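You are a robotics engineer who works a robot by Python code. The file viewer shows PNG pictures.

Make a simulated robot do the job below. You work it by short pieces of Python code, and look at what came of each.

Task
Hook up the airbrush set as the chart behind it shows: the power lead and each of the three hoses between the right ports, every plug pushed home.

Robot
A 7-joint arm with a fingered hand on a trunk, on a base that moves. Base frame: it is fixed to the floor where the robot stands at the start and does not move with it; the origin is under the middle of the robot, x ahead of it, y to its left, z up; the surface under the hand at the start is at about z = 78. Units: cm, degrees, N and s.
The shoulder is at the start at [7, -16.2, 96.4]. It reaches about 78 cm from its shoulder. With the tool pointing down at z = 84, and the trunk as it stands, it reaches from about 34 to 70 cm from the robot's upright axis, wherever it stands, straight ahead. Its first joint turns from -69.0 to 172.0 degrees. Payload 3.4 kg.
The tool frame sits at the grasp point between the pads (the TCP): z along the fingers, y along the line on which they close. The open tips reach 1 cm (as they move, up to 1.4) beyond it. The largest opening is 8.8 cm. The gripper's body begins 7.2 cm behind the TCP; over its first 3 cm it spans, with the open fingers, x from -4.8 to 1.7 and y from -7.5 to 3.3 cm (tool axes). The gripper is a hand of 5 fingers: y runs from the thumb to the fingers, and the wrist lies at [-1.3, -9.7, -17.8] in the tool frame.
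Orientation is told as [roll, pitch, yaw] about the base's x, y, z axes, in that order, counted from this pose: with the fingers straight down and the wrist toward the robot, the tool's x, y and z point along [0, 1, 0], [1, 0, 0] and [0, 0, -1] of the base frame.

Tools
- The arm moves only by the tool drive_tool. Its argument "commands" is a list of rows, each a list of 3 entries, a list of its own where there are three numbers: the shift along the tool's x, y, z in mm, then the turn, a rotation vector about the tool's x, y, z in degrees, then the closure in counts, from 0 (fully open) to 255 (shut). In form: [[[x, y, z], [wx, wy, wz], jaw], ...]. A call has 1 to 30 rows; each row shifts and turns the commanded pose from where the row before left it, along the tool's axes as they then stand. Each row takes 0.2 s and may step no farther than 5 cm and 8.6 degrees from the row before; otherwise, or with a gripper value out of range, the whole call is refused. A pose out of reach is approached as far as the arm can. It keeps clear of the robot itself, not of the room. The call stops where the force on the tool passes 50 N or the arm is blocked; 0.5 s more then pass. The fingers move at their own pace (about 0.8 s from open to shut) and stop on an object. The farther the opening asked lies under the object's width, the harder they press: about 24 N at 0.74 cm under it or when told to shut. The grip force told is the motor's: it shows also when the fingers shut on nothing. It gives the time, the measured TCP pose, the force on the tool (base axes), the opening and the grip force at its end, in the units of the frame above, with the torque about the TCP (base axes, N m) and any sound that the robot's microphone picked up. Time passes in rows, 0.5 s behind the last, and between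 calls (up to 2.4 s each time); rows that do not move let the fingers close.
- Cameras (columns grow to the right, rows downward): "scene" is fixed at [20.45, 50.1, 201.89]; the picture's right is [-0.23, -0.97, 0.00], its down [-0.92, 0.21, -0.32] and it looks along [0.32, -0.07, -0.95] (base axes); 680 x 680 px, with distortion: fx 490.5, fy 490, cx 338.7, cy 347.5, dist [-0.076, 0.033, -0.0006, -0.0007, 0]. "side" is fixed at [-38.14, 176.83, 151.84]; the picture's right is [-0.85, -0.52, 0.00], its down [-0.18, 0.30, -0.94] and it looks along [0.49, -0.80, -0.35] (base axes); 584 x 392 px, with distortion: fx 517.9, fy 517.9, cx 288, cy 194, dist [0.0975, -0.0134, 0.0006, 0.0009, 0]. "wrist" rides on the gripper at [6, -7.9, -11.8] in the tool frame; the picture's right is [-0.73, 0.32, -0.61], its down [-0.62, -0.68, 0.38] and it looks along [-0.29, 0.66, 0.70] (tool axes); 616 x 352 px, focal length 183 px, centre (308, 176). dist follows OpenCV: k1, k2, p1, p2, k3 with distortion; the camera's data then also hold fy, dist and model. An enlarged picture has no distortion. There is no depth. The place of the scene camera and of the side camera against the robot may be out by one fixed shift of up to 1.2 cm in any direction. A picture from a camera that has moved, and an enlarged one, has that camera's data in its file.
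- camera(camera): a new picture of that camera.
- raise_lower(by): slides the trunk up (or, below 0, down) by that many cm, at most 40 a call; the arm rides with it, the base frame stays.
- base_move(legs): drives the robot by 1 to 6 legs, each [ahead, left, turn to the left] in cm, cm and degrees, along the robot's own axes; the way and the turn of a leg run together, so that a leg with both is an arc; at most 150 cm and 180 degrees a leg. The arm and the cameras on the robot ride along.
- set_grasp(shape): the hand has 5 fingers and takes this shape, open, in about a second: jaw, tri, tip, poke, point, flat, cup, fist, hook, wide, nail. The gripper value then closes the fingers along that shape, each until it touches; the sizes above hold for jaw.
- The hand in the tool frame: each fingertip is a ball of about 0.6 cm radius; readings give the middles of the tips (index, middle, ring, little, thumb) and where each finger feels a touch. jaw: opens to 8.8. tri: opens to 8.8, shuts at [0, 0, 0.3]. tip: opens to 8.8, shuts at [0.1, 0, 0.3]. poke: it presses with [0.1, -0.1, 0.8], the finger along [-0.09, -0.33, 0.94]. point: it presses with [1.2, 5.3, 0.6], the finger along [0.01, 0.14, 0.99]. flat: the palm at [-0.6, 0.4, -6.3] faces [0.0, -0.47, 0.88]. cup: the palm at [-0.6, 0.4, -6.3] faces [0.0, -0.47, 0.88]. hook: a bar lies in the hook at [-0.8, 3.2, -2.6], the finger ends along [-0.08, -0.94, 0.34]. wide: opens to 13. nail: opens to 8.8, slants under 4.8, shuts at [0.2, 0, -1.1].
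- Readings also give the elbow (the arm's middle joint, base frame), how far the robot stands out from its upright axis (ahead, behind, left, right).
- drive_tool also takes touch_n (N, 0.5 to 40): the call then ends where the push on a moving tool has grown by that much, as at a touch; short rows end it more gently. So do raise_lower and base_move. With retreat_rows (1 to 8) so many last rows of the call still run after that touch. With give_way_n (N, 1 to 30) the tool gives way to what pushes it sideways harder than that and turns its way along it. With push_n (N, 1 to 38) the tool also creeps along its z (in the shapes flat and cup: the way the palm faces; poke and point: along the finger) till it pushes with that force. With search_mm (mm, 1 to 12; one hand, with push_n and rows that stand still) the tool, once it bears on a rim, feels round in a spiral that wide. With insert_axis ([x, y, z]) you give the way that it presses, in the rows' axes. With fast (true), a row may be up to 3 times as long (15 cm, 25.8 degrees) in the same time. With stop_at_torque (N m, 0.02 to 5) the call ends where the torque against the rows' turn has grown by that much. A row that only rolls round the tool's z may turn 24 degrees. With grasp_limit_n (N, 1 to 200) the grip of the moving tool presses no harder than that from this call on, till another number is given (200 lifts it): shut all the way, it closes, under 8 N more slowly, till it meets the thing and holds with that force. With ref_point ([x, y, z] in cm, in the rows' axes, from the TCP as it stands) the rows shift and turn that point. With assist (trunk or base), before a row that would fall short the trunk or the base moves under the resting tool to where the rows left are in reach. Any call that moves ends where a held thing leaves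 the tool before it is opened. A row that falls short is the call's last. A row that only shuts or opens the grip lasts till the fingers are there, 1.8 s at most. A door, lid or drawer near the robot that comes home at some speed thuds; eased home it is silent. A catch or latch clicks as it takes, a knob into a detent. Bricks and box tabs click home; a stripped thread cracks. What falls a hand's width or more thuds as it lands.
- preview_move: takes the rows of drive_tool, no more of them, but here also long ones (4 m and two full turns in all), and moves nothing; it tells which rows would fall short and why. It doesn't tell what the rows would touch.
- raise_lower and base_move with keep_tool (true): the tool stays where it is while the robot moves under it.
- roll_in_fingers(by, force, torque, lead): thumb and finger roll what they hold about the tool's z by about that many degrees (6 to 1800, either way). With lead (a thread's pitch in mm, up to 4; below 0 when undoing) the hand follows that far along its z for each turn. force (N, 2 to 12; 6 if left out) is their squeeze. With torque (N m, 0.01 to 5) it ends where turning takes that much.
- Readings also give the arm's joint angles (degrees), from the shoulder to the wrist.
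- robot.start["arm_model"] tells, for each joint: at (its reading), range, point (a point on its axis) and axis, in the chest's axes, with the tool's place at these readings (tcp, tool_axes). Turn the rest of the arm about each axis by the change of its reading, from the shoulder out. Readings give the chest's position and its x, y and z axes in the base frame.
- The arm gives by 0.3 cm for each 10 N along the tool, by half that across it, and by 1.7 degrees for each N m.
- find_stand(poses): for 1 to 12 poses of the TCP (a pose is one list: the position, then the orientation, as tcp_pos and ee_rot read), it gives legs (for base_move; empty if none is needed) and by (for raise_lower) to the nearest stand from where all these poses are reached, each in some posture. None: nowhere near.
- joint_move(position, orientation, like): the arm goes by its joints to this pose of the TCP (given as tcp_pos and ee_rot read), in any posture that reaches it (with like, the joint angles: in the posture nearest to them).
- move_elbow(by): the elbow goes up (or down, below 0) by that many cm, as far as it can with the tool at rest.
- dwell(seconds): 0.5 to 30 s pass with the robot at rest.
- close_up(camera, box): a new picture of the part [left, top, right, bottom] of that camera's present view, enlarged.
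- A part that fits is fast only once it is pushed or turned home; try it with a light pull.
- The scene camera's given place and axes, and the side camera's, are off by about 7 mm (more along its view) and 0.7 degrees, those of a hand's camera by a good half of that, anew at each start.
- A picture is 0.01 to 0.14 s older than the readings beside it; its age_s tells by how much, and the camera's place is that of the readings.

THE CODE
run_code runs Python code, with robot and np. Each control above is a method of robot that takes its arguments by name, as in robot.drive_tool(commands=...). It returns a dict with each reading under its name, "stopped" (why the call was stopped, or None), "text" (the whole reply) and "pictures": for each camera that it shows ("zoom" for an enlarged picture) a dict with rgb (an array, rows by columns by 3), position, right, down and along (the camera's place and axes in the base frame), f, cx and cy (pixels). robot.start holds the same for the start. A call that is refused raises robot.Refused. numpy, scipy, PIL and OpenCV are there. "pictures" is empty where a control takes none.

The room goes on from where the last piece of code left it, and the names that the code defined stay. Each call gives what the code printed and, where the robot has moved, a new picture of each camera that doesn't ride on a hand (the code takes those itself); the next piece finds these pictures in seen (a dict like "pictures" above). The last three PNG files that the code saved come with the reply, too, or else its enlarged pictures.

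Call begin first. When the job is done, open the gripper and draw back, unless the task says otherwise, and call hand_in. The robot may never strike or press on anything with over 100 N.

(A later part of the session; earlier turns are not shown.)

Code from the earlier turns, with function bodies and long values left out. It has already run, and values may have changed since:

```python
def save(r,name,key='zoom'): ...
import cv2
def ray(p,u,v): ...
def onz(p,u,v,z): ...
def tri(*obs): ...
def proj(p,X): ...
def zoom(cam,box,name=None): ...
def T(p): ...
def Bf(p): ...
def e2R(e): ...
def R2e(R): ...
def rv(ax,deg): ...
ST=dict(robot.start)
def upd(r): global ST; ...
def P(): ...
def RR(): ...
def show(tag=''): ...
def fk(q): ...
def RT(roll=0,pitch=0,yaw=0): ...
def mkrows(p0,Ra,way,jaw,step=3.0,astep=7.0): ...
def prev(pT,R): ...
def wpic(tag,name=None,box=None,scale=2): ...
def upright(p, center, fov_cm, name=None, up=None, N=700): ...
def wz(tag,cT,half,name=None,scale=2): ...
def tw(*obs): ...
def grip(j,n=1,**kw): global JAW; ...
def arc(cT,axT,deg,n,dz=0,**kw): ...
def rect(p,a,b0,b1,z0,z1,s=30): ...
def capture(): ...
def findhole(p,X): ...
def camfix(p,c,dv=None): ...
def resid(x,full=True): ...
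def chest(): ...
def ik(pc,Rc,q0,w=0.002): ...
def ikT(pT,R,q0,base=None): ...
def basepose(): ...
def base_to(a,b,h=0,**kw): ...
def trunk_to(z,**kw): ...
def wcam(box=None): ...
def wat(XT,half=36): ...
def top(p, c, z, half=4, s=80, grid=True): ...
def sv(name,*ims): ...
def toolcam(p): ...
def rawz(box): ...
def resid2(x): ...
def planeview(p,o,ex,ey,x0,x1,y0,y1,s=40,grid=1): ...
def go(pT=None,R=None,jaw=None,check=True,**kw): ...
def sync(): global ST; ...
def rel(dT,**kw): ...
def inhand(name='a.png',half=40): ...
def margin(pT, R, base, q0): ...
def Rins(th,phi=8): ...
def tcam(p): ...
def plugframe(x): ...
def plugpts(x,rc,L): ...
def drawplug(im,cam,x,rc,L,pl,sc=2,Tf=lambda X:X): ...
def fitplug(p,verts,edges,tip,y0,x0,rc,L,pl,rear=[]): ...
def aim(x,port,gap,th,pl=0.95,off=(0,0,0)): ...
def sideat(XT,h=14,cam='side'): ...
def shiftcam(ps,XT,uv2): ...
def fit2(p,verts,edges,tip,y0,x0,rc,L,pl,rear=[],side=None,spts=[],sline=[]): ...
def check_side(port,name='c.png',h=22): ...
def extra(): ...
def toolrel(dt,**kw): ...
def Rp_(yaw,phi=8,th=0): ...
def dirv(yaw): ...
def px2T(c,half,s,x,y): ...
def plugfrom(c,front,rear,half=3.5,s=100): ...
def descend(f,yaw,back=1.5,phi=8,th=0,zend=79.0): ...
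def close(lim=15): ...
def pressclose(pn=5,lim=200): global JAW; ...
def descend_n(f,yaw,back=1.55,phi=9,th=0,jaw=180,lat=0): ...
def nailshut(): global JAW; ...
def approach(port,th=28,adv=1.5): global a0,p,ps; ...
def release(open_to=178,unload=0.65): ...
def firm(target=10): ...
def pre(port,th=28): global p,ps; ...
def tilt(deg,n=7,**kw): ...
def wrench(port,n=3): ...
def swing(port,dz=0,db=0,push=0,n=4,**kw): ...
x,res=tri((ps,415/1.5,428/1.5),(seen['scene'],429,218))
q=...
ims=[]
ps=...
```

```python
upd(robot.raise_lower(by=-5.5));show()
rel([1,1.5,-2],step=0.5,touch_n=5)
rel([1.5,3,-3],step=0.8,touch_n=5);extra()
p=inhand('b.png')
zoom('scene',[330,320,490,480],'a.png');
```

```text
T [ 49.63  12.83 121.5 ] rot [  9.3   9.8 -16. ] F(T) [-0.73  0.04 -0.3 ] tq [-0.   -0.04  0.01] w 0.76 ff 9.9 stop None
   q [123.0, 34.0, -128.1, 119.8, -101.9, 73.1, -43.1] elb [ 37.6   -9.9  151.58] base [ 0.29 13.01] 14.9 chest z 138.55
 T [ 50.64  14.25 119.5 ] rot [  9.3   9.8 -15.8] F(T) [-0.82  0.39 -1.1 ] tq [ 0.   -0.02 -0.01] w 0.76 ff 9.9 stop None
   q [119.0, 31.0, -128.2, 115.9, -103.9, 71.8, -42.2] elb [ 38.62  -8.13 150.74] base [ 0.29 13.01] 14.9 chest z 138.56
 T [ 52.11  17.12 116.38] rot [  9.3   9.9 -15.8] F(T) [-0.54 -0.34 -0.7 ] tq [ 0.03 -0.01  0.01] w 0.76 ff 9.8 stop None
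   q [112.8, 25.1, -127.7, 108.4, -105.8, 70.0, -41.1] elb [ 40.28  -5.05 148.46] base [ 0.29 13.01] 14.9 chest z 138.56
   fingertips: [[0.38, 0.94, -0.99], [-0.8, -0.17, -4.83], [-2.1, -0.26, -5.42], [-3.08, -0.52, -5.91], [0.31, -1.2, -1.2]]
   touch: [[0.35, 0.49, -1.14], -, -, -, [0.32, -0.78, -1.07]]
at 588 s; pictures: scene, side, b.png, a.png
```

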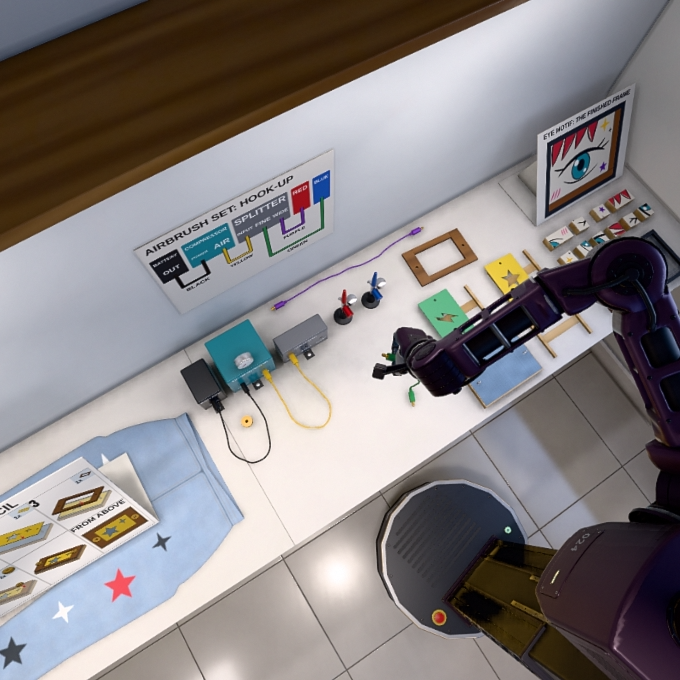

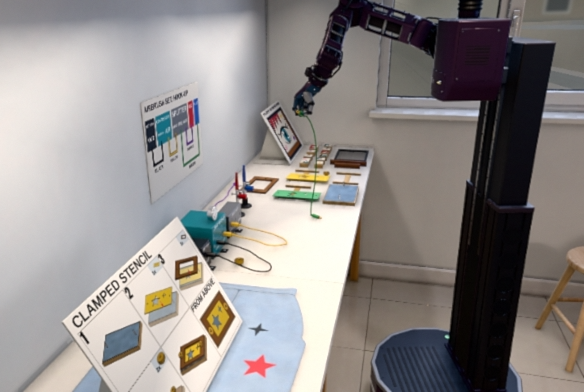

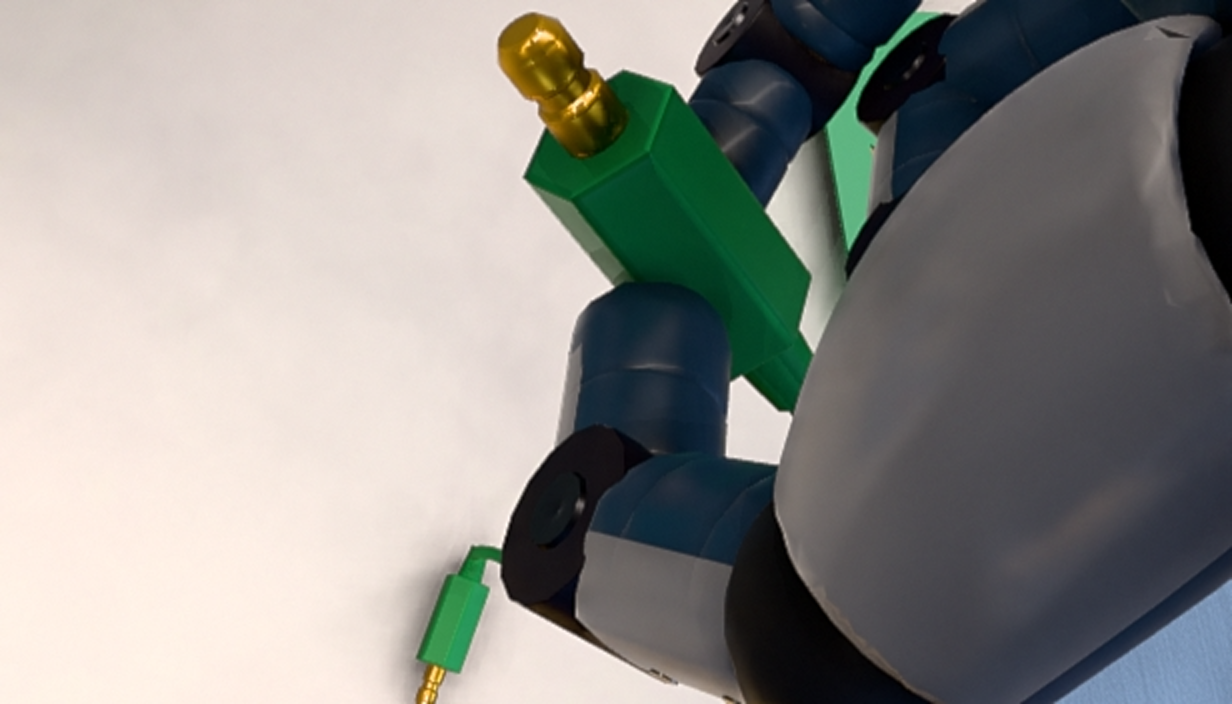

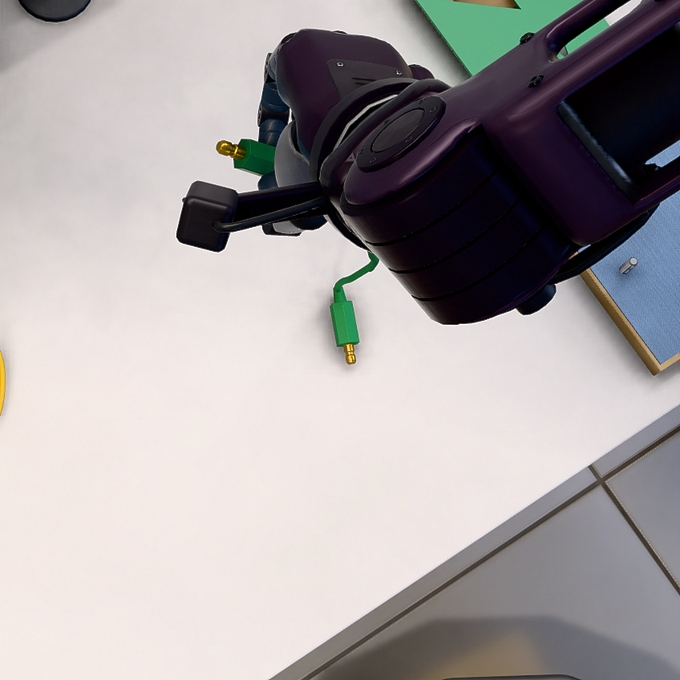

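```python
sync();go([51,15,121.8],step=0.5,touch_n=5)
go([47,9,122.0],step=0.5,touch_n=5)
upd(robot.dwell(seconds=1))
ps=sideat([44,8,84],25);sv('c.png',ps['rgb'])
pz=zoom('scene',[350,320,510,480],'a.png')
p=inhand('b.png')
```

```text
T [ 51.03  15.09 121.85] rot [  9.4  10.  -15.9] F(T) [-0.75  0.89 -1.3 ] tq [0.01 0.02 0.01] w 0.69 ff 10.2 stop None
   q [120.8, 30.0, -126.0, 113.8, -100.2, 73.3, -44.8] elb [ 38.6   -7.68 151.39] base [ 0.29 13.01] 14.9 chest z 138.87
 T [ 46.89   9.02 122.09] rot [  9.4   9.9 -15.9] F(T) [ 0.53 -0.92 -0.8 ] tq [ 0.    0.04 -0.02] w 0.69 ff 10.3 stop None
   q [126.9, 41.7, -130.1, 129.2, -104.0, 75.2, -42.0] elb [ 35.8  -14.15 151.81] base [ 0.29 13.01] 14.9 chest z 138.74
at 597 s; pictures: scene, side, c.png, a.png, b.png
```

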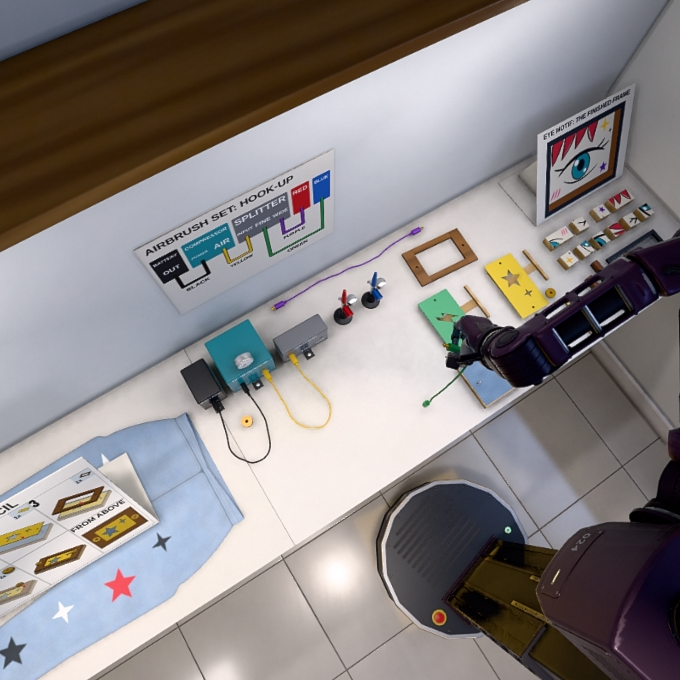

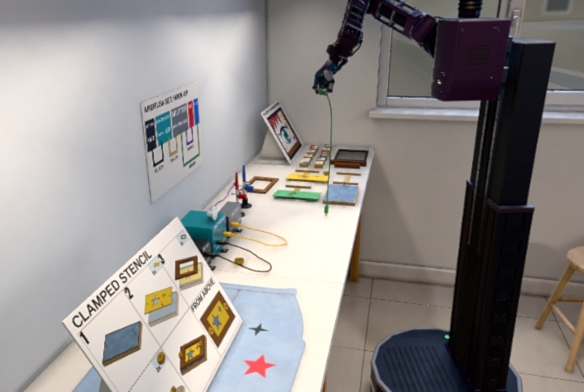

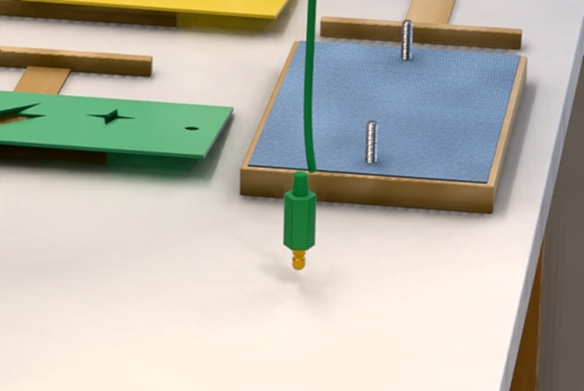

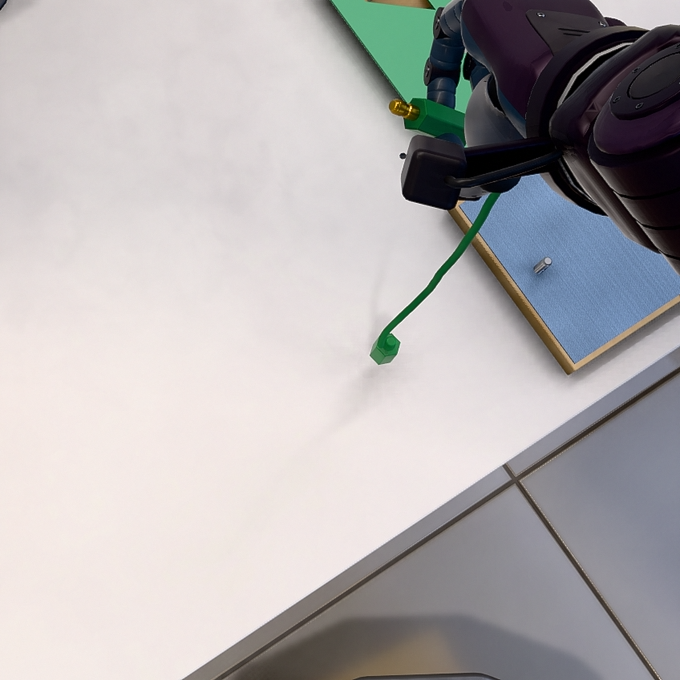

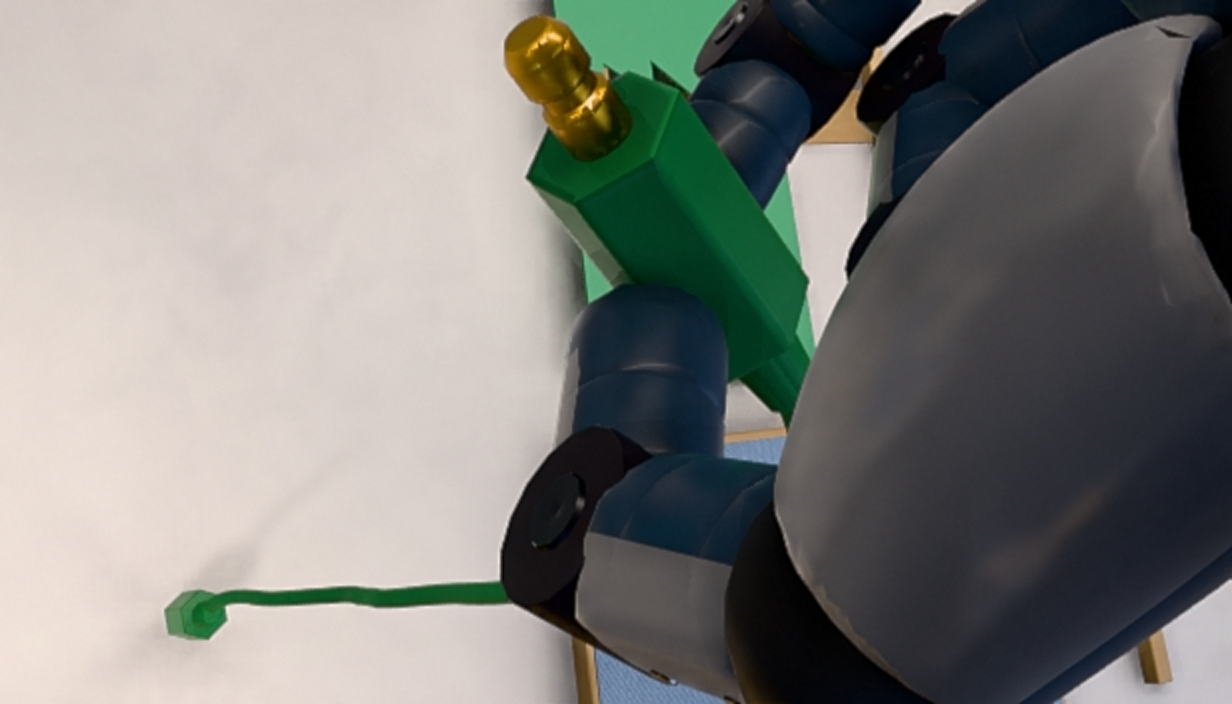

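```python
rel([0,1,-1.3],step=0.3,touch_n=5)
rel([0.5,4,-1.0],step=0.5,touch_n=5)
rel([0.5,4,-2.2],step=0.5,touch_n=5)
rel([0.5,4,-3.5],step=0.6,touch_n=5)
pz=zoom('scene',[330,320,490,480],'a.png')
ps=sideat([44,8,84],25);sv('c.png',ps['rgb'])
```

```text
T [ 46.97   9.99 120.72] rot [  9.4   9.9 -15.9] F(T) [ 0.29  0.53 -0.9 ] tq [-0.02 -0.   -0.02] w 0.69 ff 9.4 stop None
   q [124.2, 39.3, -129.8, 128.5, -105.7, 74.8, -39.2] elb [ 36.83 -12.81 151.28] base [ 0.29 13.01] 14.9 chest z 138.74
 T [ 47.31  14.18 119.73] rot [  9.2   9.8 -16. ] F(T) [ 0.37 -0.76 -0.5 ] tq [0.   0.01 0.01] w 0.68 ff 10.5 stop None
   q [123.2, 29.3, -131.0, 123.3, -103.2, 70.8, -35.0] elb [ 38.03  -7.86 152.53] base [ 0.29 13.01] 14.9 chest z 138.54
 T [ 47.85  18.   117.53] rot [  9.2   9.9 -16. ] F(T) [-0.51 -0.25 -1.3 ] tq [ 0.03 -0.01 -0.02] w 0.68 ff 10.0 stop None
   q [117.7, 22.1, -129.0, 116.9, -103.5, 70.6, -32.4] elb [ 39.6   -3.61 150.64] base [ 0.29 13.01] 14.9 chest z 138.55
 T [ 48.26  22.14 114.1 ] rot [  9.2   9.9 -16. ] F(T) [ 0.16 -0.16  0.3 ] tq [ 0.   -0.02 -0.02] w 0.68 ff 9.7 stop None
   q [110.9, 14.5, -128.1, 108.9, -105.1, 70.1, -30.0] elb [ 40.66   1.17 147.7 ] base [ 0.29 13.01] 14.9 chest z 138.55
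at 609 s; pictures: scene, side, a.png, c.png
```

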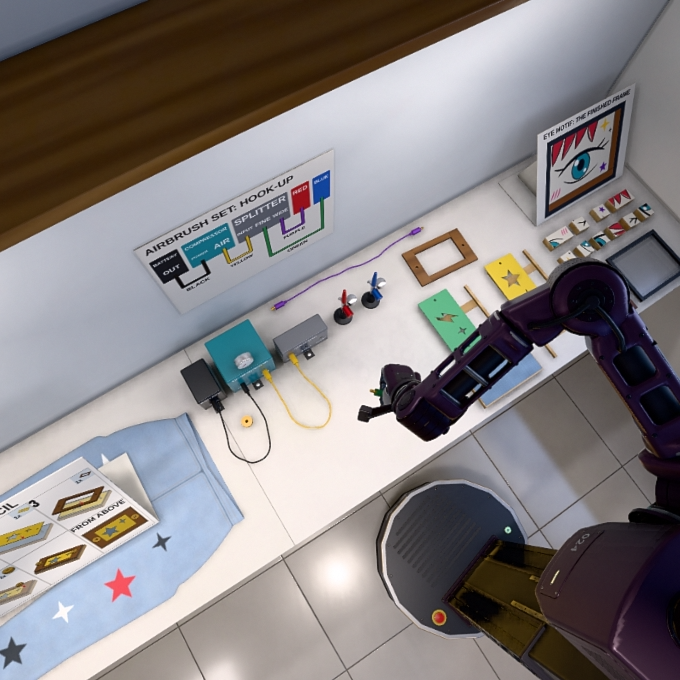

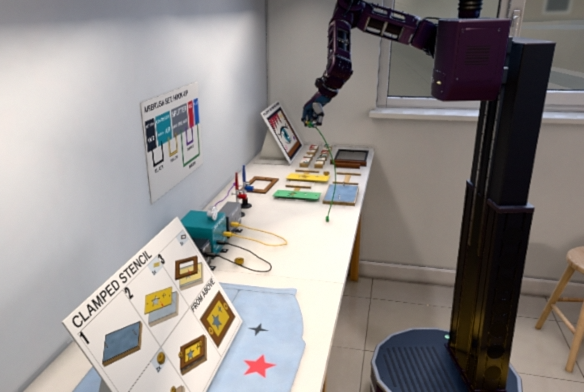

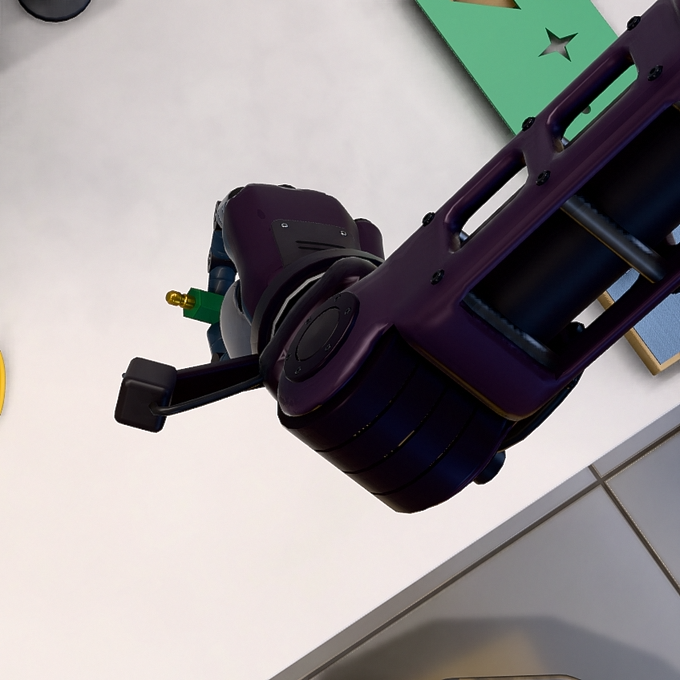

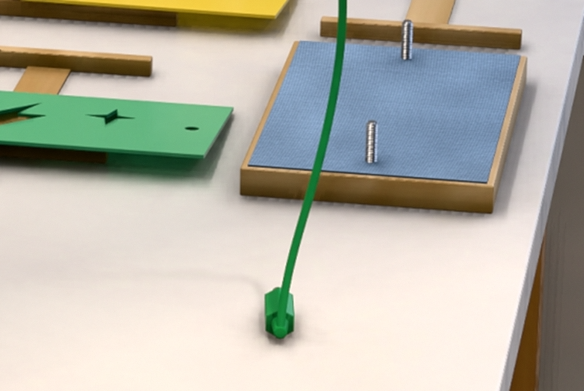

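```python
q=np.array(ST['joint angles'])
for b in [(0.3,13,15,122),(4,22,26,119),(8,28,26,119)]:
  for yaw in (-40,-60,-75,-90):
    qq,e,m=margin(np.array([60,22,77.6]),Rp_(yaw,9,0),b,q);print(b,yaw,np.round(qq),e,m)
p=wcam();sv('a.png',top(p,[52,17],78.4,half=20,s=20))
```

```text
(0.3, 13, 15, 122) -40 [  70.    4. -120.   51. -129.   64.  -48.] 0.0 16.5
(0.3, 13, 15, 122) -60 [  66.   -7. -118.   27. -118.   71.  -47.] 0.01 10.3
(0.3, 13, 15, 122) -75 [  63.  -14. -119.   12. -111.   73.  -44.] 12.7 8.1
(0.3, 13, 15, 122) -90 [  65.  -14. -127.   12.  -98.   76.  -34.] 28.69 5.0
(4, 22, 26, 119) -40 [  82.   37. -130.   94. -138.   71.  -27.] 0.01 10.1
(4, 22, 26, 119) -60 [  85.   28. -135.   86. -120.   73.  -15.] 0.01 8.1
(4, 22, 26, 119) -75 [  85.   24. -137.   78. -106.   74.   -9.] 0.01 7.0
(4, 22, 26, 119) -90 [  85.   19. -139.   69.  -92.   75.   -6.] 0.01 5.5
(8, 28, 26, 119) -40 [  81.   48. -132.  108. -147.   74.  -23.] 0.02 6.7
(8, 28, 26, 119) -60 [  86.   38. -139.  102. -129.   75.   -7.] 0.01 5.8
(8, 28, 26, 119) -75 [  87.   34. -140.   96. -115.   75.    0.] 0.01 6.0
(8, 28, 26, 119) -90 [  87.   31. -141.   89. -102.   75.    5.] 0.01 6.0
at 609 s; pictures: a.png
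```

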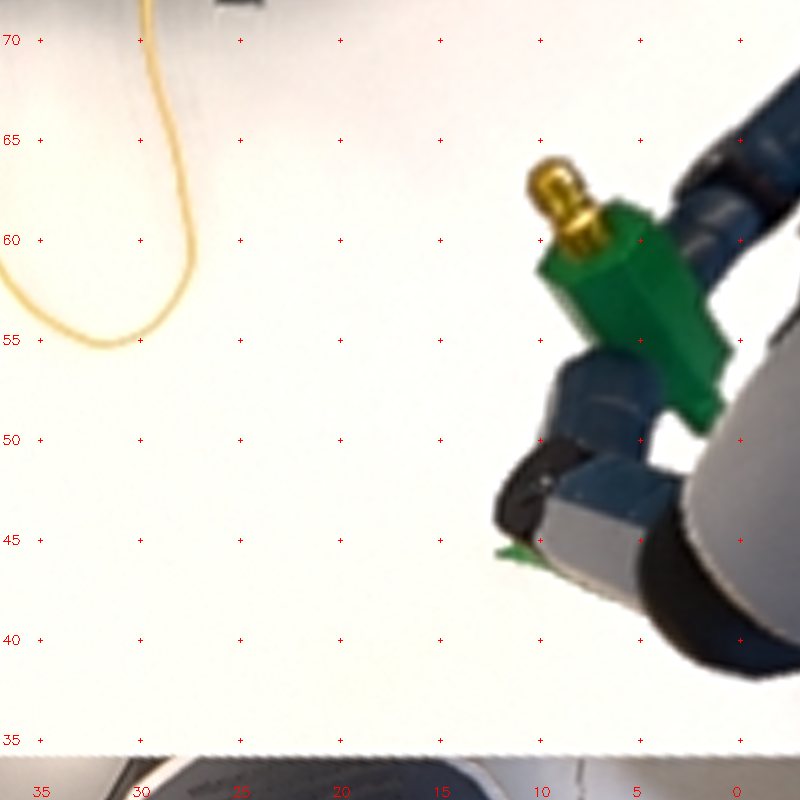

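```python
upd(robot.raise_lower(by=-4));show()
base_to(0.3,18,15)
upd(robot.raise_lower(by=-7));show()
base_to(2,22,15)
upd(robot.raise_lower(by=-7));show()
base_to(4,23,26,keep_tool=True)
print(prev(np.array([57,27,88.]),Rp_(-80,9,10)))
pz=zoom('scene',[290,320,490,520],'a.png')
ps=sideat([50,20,86],45);sv('c.png',cv2.resize(ps['rgb'],None,fx=1.5,fy=1.5))
```

```text
T [ 48.18  22.09 110.15] rot [  9.2   9.8 -16. ] F(T) [-0.09  0.03 -0.2 ] tq [-0.01 -0.02  0.02] w 0.68 ff 9.9 stop None
   q [111.2, 13.9, -129.0, 108.9, -104.9, 69.2, -29.6] elb [ 40.55   1.23 144.29] base [ 0.29 13.01] 14.9 chest z 134.95
base T [ 48.25  27.04 110.08] rot [  9.4  10.  -15.9] F(T) [ 0.06 -0.13  0.4 ] tq [ 0.02 -0.04 -0.02] w 0.68 ff 10.1 stop None
   q [111.2, 14.0, -129.1, 108.8, -105.0, 69.1, -29.6] elb [ 40.71   5.85 144.26] base [ 0.71 17.66] 15.0 chest z 134.89
 T [ 48.12  27.07 103.17] rot [  9.2   9.9 -15.8] F(T) [-0.06  0.76  1.  ] tq [ 0.01  0.03 -0.04] w 0.75 ff 9.9 stop None
   q [111.2, 14.0, -129.2, 109.0, -105.1, 69.0, -29.5] elb [ 40.56   6.34 137.59] base [ 0.71 17.66] 15.0 chest z 127.99
base T [ 49.53  31.65 102.99] rot [  9.1   9.9 -15.8] F(T) [-0.41 -0.28  0.1 ] tq [ 0.   -0.02  0.  ] w 0.76 ff 10.3 stop None
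   q [111.1, 13.9, -129.2, 108.9, -105.1, 69.0, -29.5] elb [ 41.74  10.6  137.35] base [ 1.22 22.23] 14.9 chest z 127.92
 T [49.53 31.51 96.25] rot [  9.2   9.9 -15.8] F(T) [-0.32 -0.31  0.  ] tq [ 0.    0.   -0.01] w 0.75 ff 10.1 stop None
   q [111.0, 14.0, -129.1, 108.9, -105.2, 69.2, -29.5] elb [ 41.85  10.44 130.3 ] base [ 1.23 22.24] 14.8 chest z 121.09
base T [49.53 31.61 96.16] rot [  9.4  10.  -15.8] F(T) [ 0.19 -0.07  0.5 ] tq [ 0.03 -0.01  0.03] w 0.76 ff 10.2 stop None
   q [115.2, 27.2, -135.0, 124.1, -109.5, 72.3, -17.5] elb [ 46.88  11.97 131.35] base [ 4.35 22.82] 25.8 chest z 120.96
every row is in reach
fingertips at the last pose, as now bent (base frame): [[45.7, 43.3, 88.8], [44.1, 42.8, 92.6], [42.8, 42.1, 93.0], [41.8, 41.8, 93.3], [44.7, 45.0, 89.4]]
at 619 s; pictures: scene, side, a.png, c.png
```

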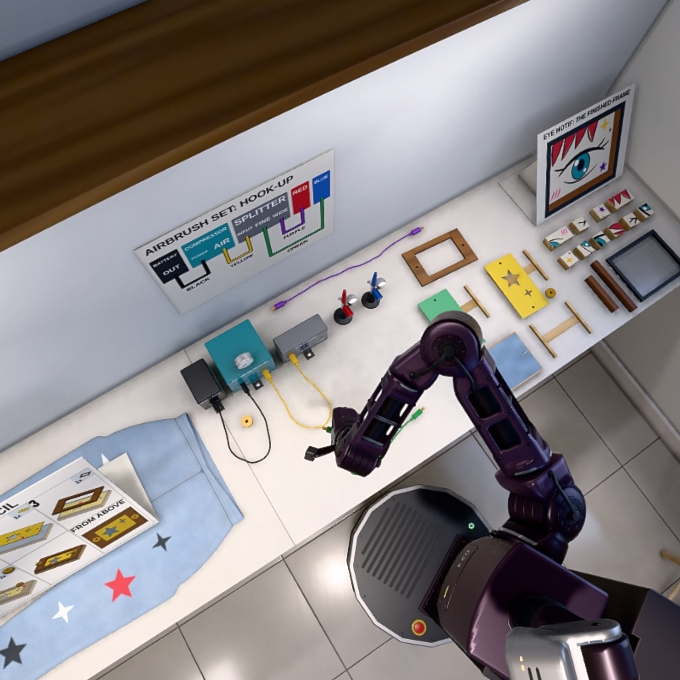

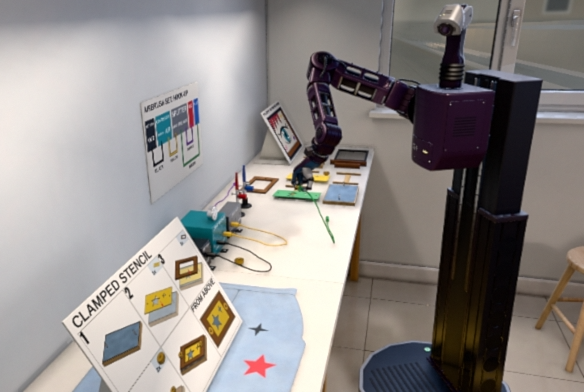

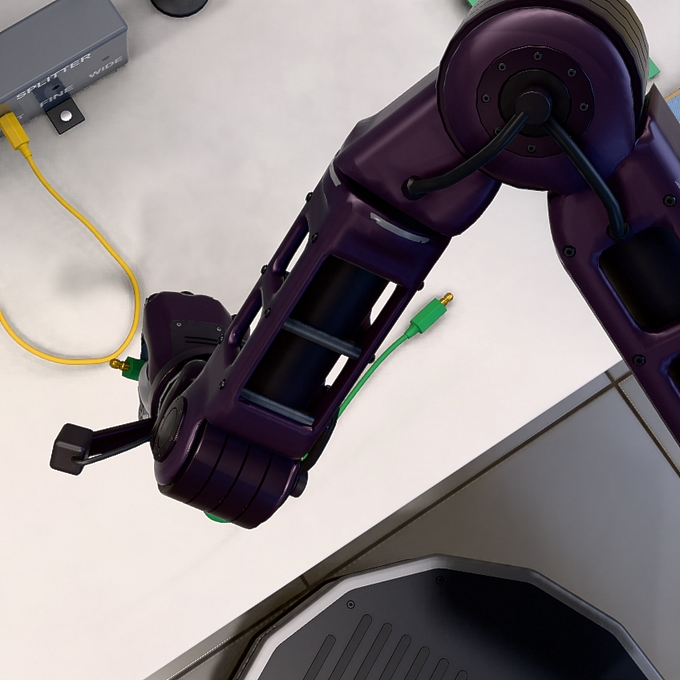

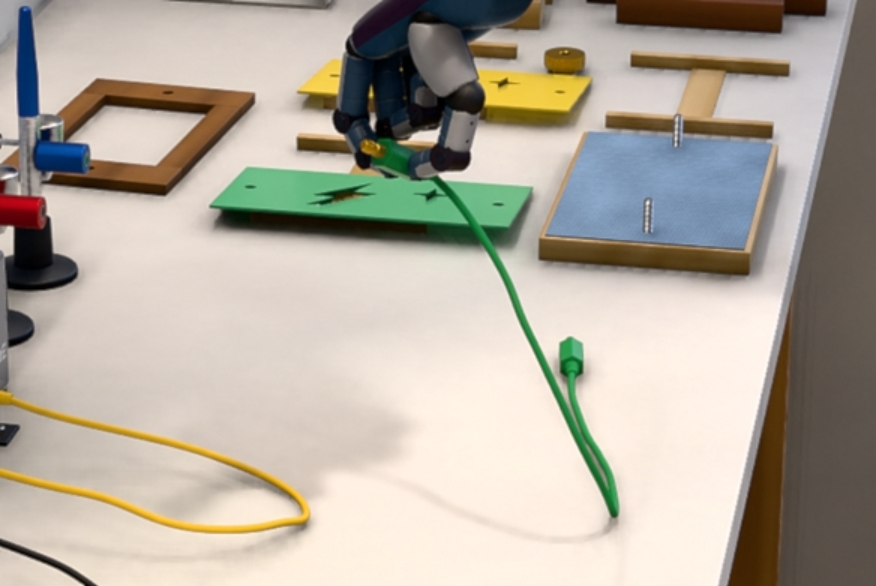

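```python
sync();go([56,27,88],Rp_(-70,9,5),step=1,astep=4,touch_n=5)
go([63,20.5,82],Rp_(-88,9,0),step=1,astep=4,touch_n=5)
sync();go([63,20.5,78.4],step=0.4,touch_n=3)
sync();go([63,20.5,77.6],step=0.1,touch_n=2.5,check=False);extra()
p=inhand('b.png')
ps=sideat([60,20,80],30);sv('c.png',cv2.resize(ps['rgb'],None,fx=1.5,fy=1.5))
```

```text
T [55.77 27.09 87.94] rot [  9.1   5.1 -51.1] F(T) [ 0.98 -0.23 -0.3 ] tq [-0.02 -0.03 -0.01] w 0.76 ff 9.6 stop None
   q [100.2, 24.7, -137.1, 100.4, -101.6, 77.1, -2.6] elb [ 48.66  14.11 124.21] base [ 4.35 22.82] 25.8 chest z 120.96
 T [63.08 20.38 81.98] rot [  9.   -0.2 -69.1] F(T) [ 0.16  0.47 -0.6 ] tq [-0.01  0.03  0.02] w 0.75 ff 9.7 stop None
   q [86.3, 24.0, -137.9, 69.4, -95.3, 75.8, -11.3] elb [ 48.4   14.51 117.63] base [ 4.35 22.82] 25.8 chest z 121.92
 T [62.91 20.43 78.39] rot [  8.9  -0.2 -69.1] F(T) [0.95 0.62 0.4 ] tq [ 0.03 -0.01  0.  ] w 0.71 ff 9.3 stop None
   q [80.3, 21.4, -137.6, 62.3, -95.9, 73.2, -12.2] elb [ 47.76  15.65 114.63] base [ 4.35 22.82] 25.8 chest z 121.92
 T [63.01 20.41 77.76] rot [  9.   -0.2 -69.1] F(T) [0.44 0.06 0.7 ] tq [-0.05  0.01  0.04] w 0.79 ff 13.4 stop stopped in row 8: the force on the tool changed by as much as was asked; the commanded pose now lies on the row's line, as far along as the tool got
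   q [79.3, 21.0, -137.5, 60.8, -95.9, 72.7, -12.8] elb [ 47.39  16.02 114.29] base [ 4.35 22.82] 25.8 chest z 121.92
   fingertips: [[0.31, 0.76, -1.07], [-0.8, -0.17, -4.83], [-2.1, -0.26, -5.42], [-3.08, -0.52, -5.91], [0.3, -1.22, -1.25]]
   touch: [[0.29, 0.51, -1.09], -, -, -, [0.22, -0.84, -1.24]]
   stopped in row 8: the force on the tool changed by as much as was asked; the commanded pose now lies on the row's line, as far along as the tool got
at 636 s; pictures: scene, side, b.png, c.png
```

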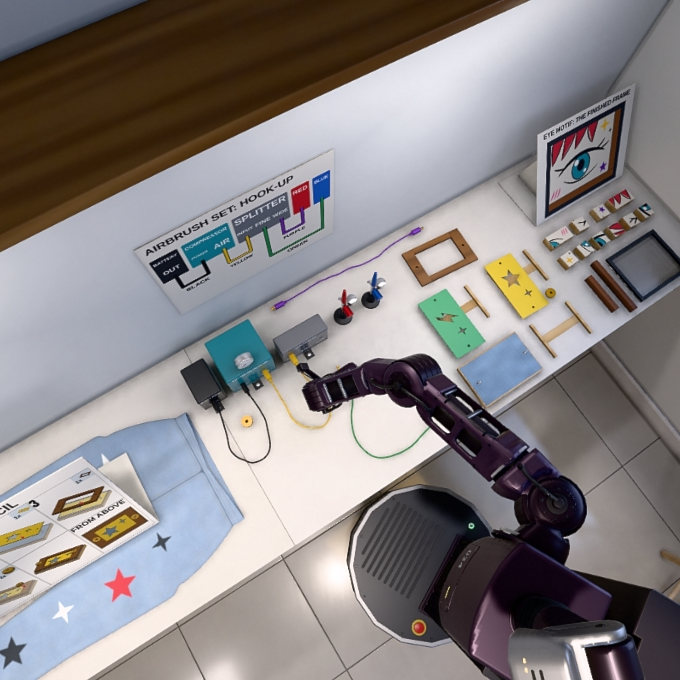

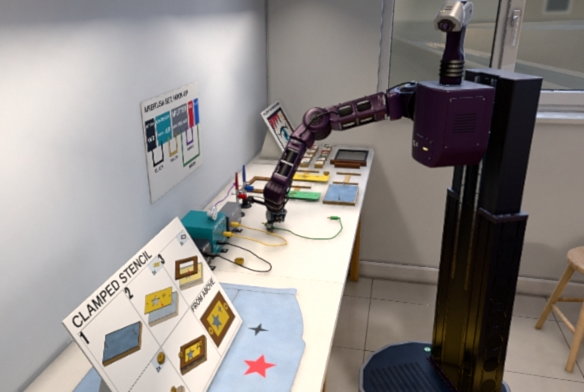

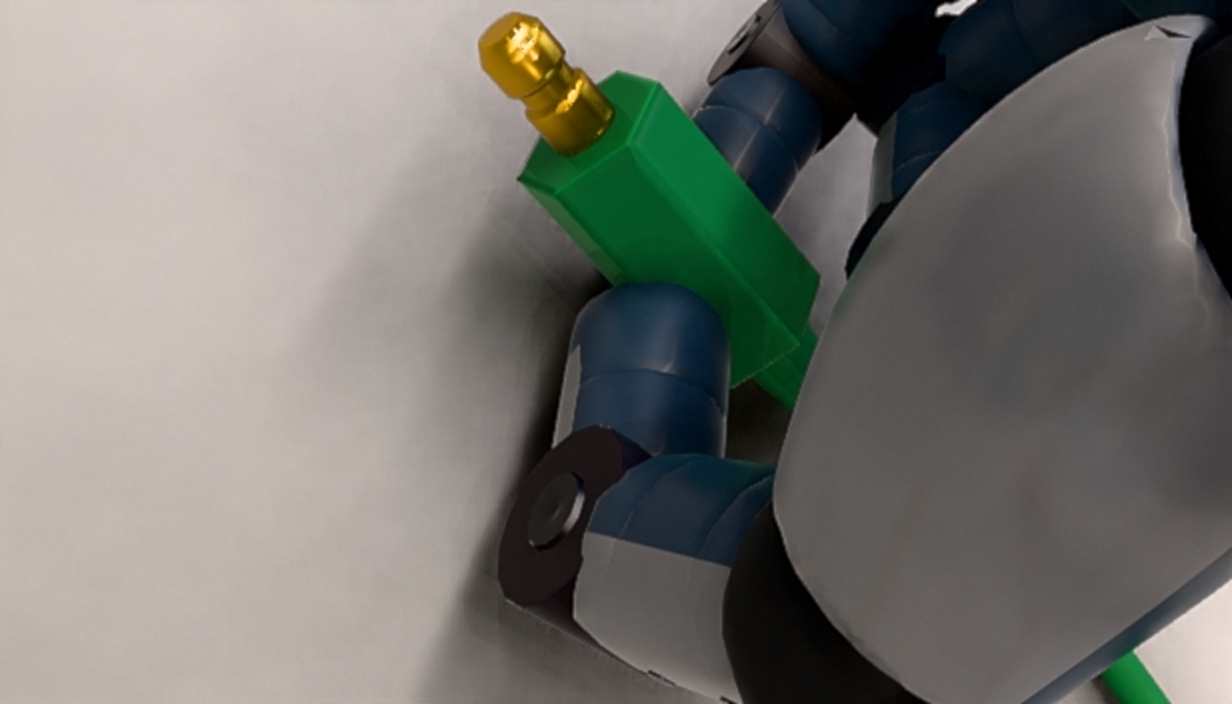

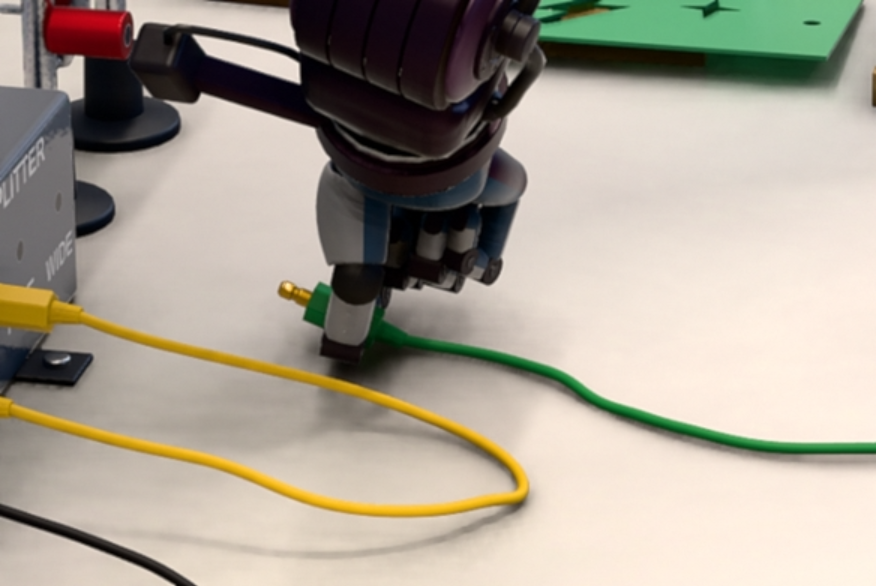

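```python
grip(205,2);grip(178,2)
rel([0,0,3.5],step=0.7)
rel([-1.6,0,1.2],step=0.8);sync()
c=np.array([63.3,20.3]);sv('b.png',top(wat(list(c)+[78.6],40),c,78.68,half=3.5,s=100))
```

```text
T [63.   20.41 77.74] rot [  9.   -0.2 -69.1] F(T) [-0.13 -0.38  0.5 ] tq [ 0.02 -0.01  0.01] w 1.72 ff 0.1 stop None
   q [79.2, 20.9, -137.5, 60.8, -95.9, 72.7, -12.7] elb [ 47.39  16.02 114.29] base [ 4.35 22.82] 25.8 chest z 121.92
   mean force: [0.36, 0.06, 0.03]
   fingertips: [[0.18, 1.53, -0.99], [-0.67, -0.3, -4.05], [-2.1, -0.54, -4.94], [-3.12, -0.61, -5.47], [0.23, -1.51, -1.06]]
 T [63.   20.41 77.74] rot [  9.   -0.2 -69.1] F(T) [-0.12  0.25  0.1 ] tq [-0.03  0.02  0.02] w 2.64 ff 0.1 stop None
   q [79.2, 20.9, -137.5, 60.8, -95.9, 72.7, -12.7] elb [ 47.39  16.02 114.29] base [ 4.35 22.82] 25.8 chest z 121.92
   mean force: [-0.02, 0.08, 0.15]
   fingertips: [[0.11, 1.96, -1.03], [-0.69, -0.31, -4.0], [-2.12, -0.52, -4.6], [-3.11, -0.74, -5.19], [0.15, -2.03, -1.17]]
 T [62.86 20.39 81.29] rot [  9.1  -0.2 -69.1] F(T) [-0.6  -0.22  0.5 ] tq [0.03 0.01 0.  ] w 2.64 ff 0.1 stop None
   q [85.0, 23.7, -137.4, 68.6, -96.0, 75.5, -10.9] elb [ 48.45  14.38 117.23] base [ 4.35 22.82] 25.8 chest z 121.92
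 T [61.3  20.45 82.44] rot [  9.   -0.2 -69.1] F(T) [-0.38 -0.5  -0.1 ] tq [-0.04  0.01  0.  ] w 2.64 ff 0.0 stop None
   q [87.8, 25.4, -137.9, 76.0, -96.8, 76.9, -6.5] elb [ 48.38  13.94 118.68] base [ 4.35 22.82] 25.8 chest z 121.92
at 641 s; pictures: scene, side, b.png
```

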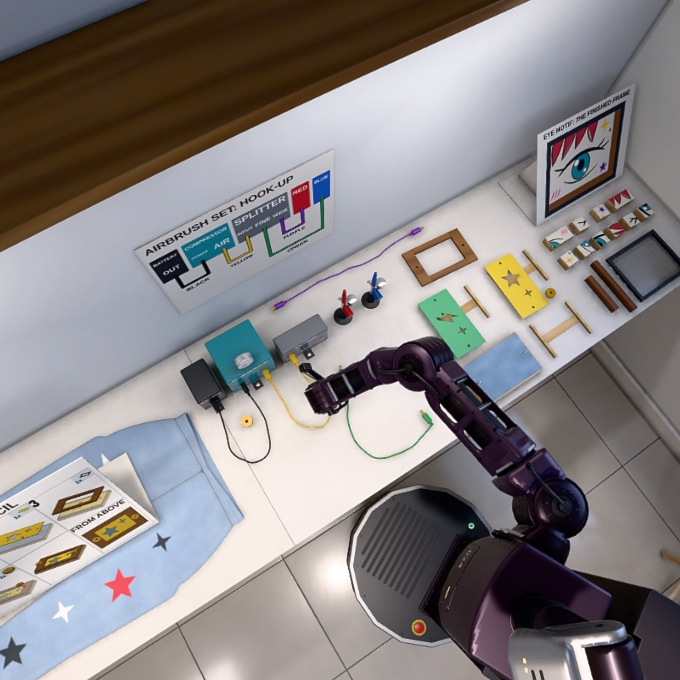

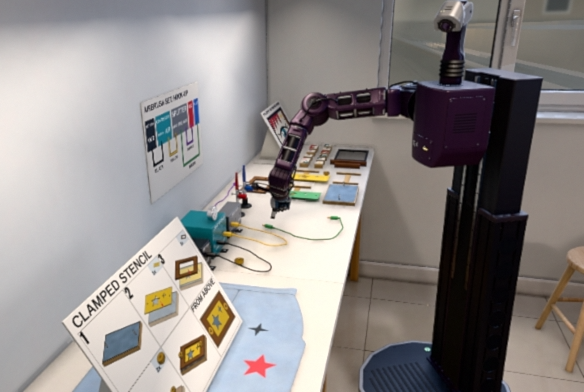

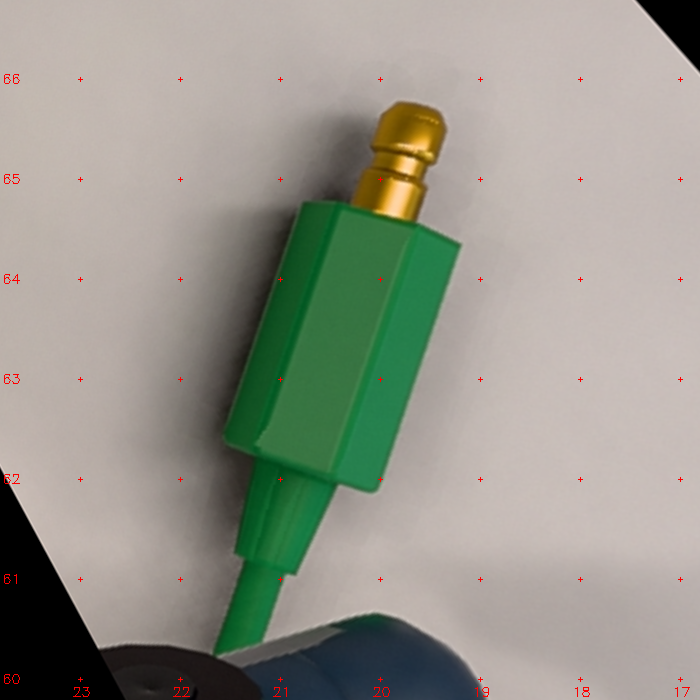

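```python
f,yaw=plugfrom(c,(382,222),(301,466))
g=descend_n(f,yaw,back=1.55,phi=9,jaw=178)
```

```text
front [64.58 19.98] yaw -108.36447434491674 len 2.5709336825363636
 T [62.97 20.56 79.79] rot [  8.6  -0.3 -89.1] F(T) [ 0.19 -0.38 -0.2 ] tq [-0.02 -0.03  0.02] w 2.64 ff 0.0 stop None
   q [79.7, 18.6, -134.9, 49.8, -82.1, 81.8, -9.6] elb [ 47.22  17.25 113.88] base [ 4.35 22.82] 25.8 chest z 121.14
 T [62.92 20.51 78.34] rot [  9.3   0.  -89.7] F(T) [-0.25  0.51  1.  ] tq [-0.02 -0.02  0.  ] w 2.64 ff 0.0 stop None
   q [77.0, 17.5, -134.7, 46.3, -82.3, 80.6, -10.0] elb [ 46.77  17.46 112.07] base [ 4.35 22.82] 25.8 chest z 121.14
 T [63.15 20.59 77.73] rot [  9.1   0.  -89.1] F(T) [0.13 0.06 0.4 ] tq [ 0.01 -0.    0.03] w 2.64 ff 0.1 stop None
   q [76.0, 16.9, -134.6, 44.5, -82.4, 80.2, -11.1] elb [ 46.63  17.83 112.07] base [ 4.35 22.82] 25.8 chest z 121.14
at 645 s; pictures: scene, side, b.png
```

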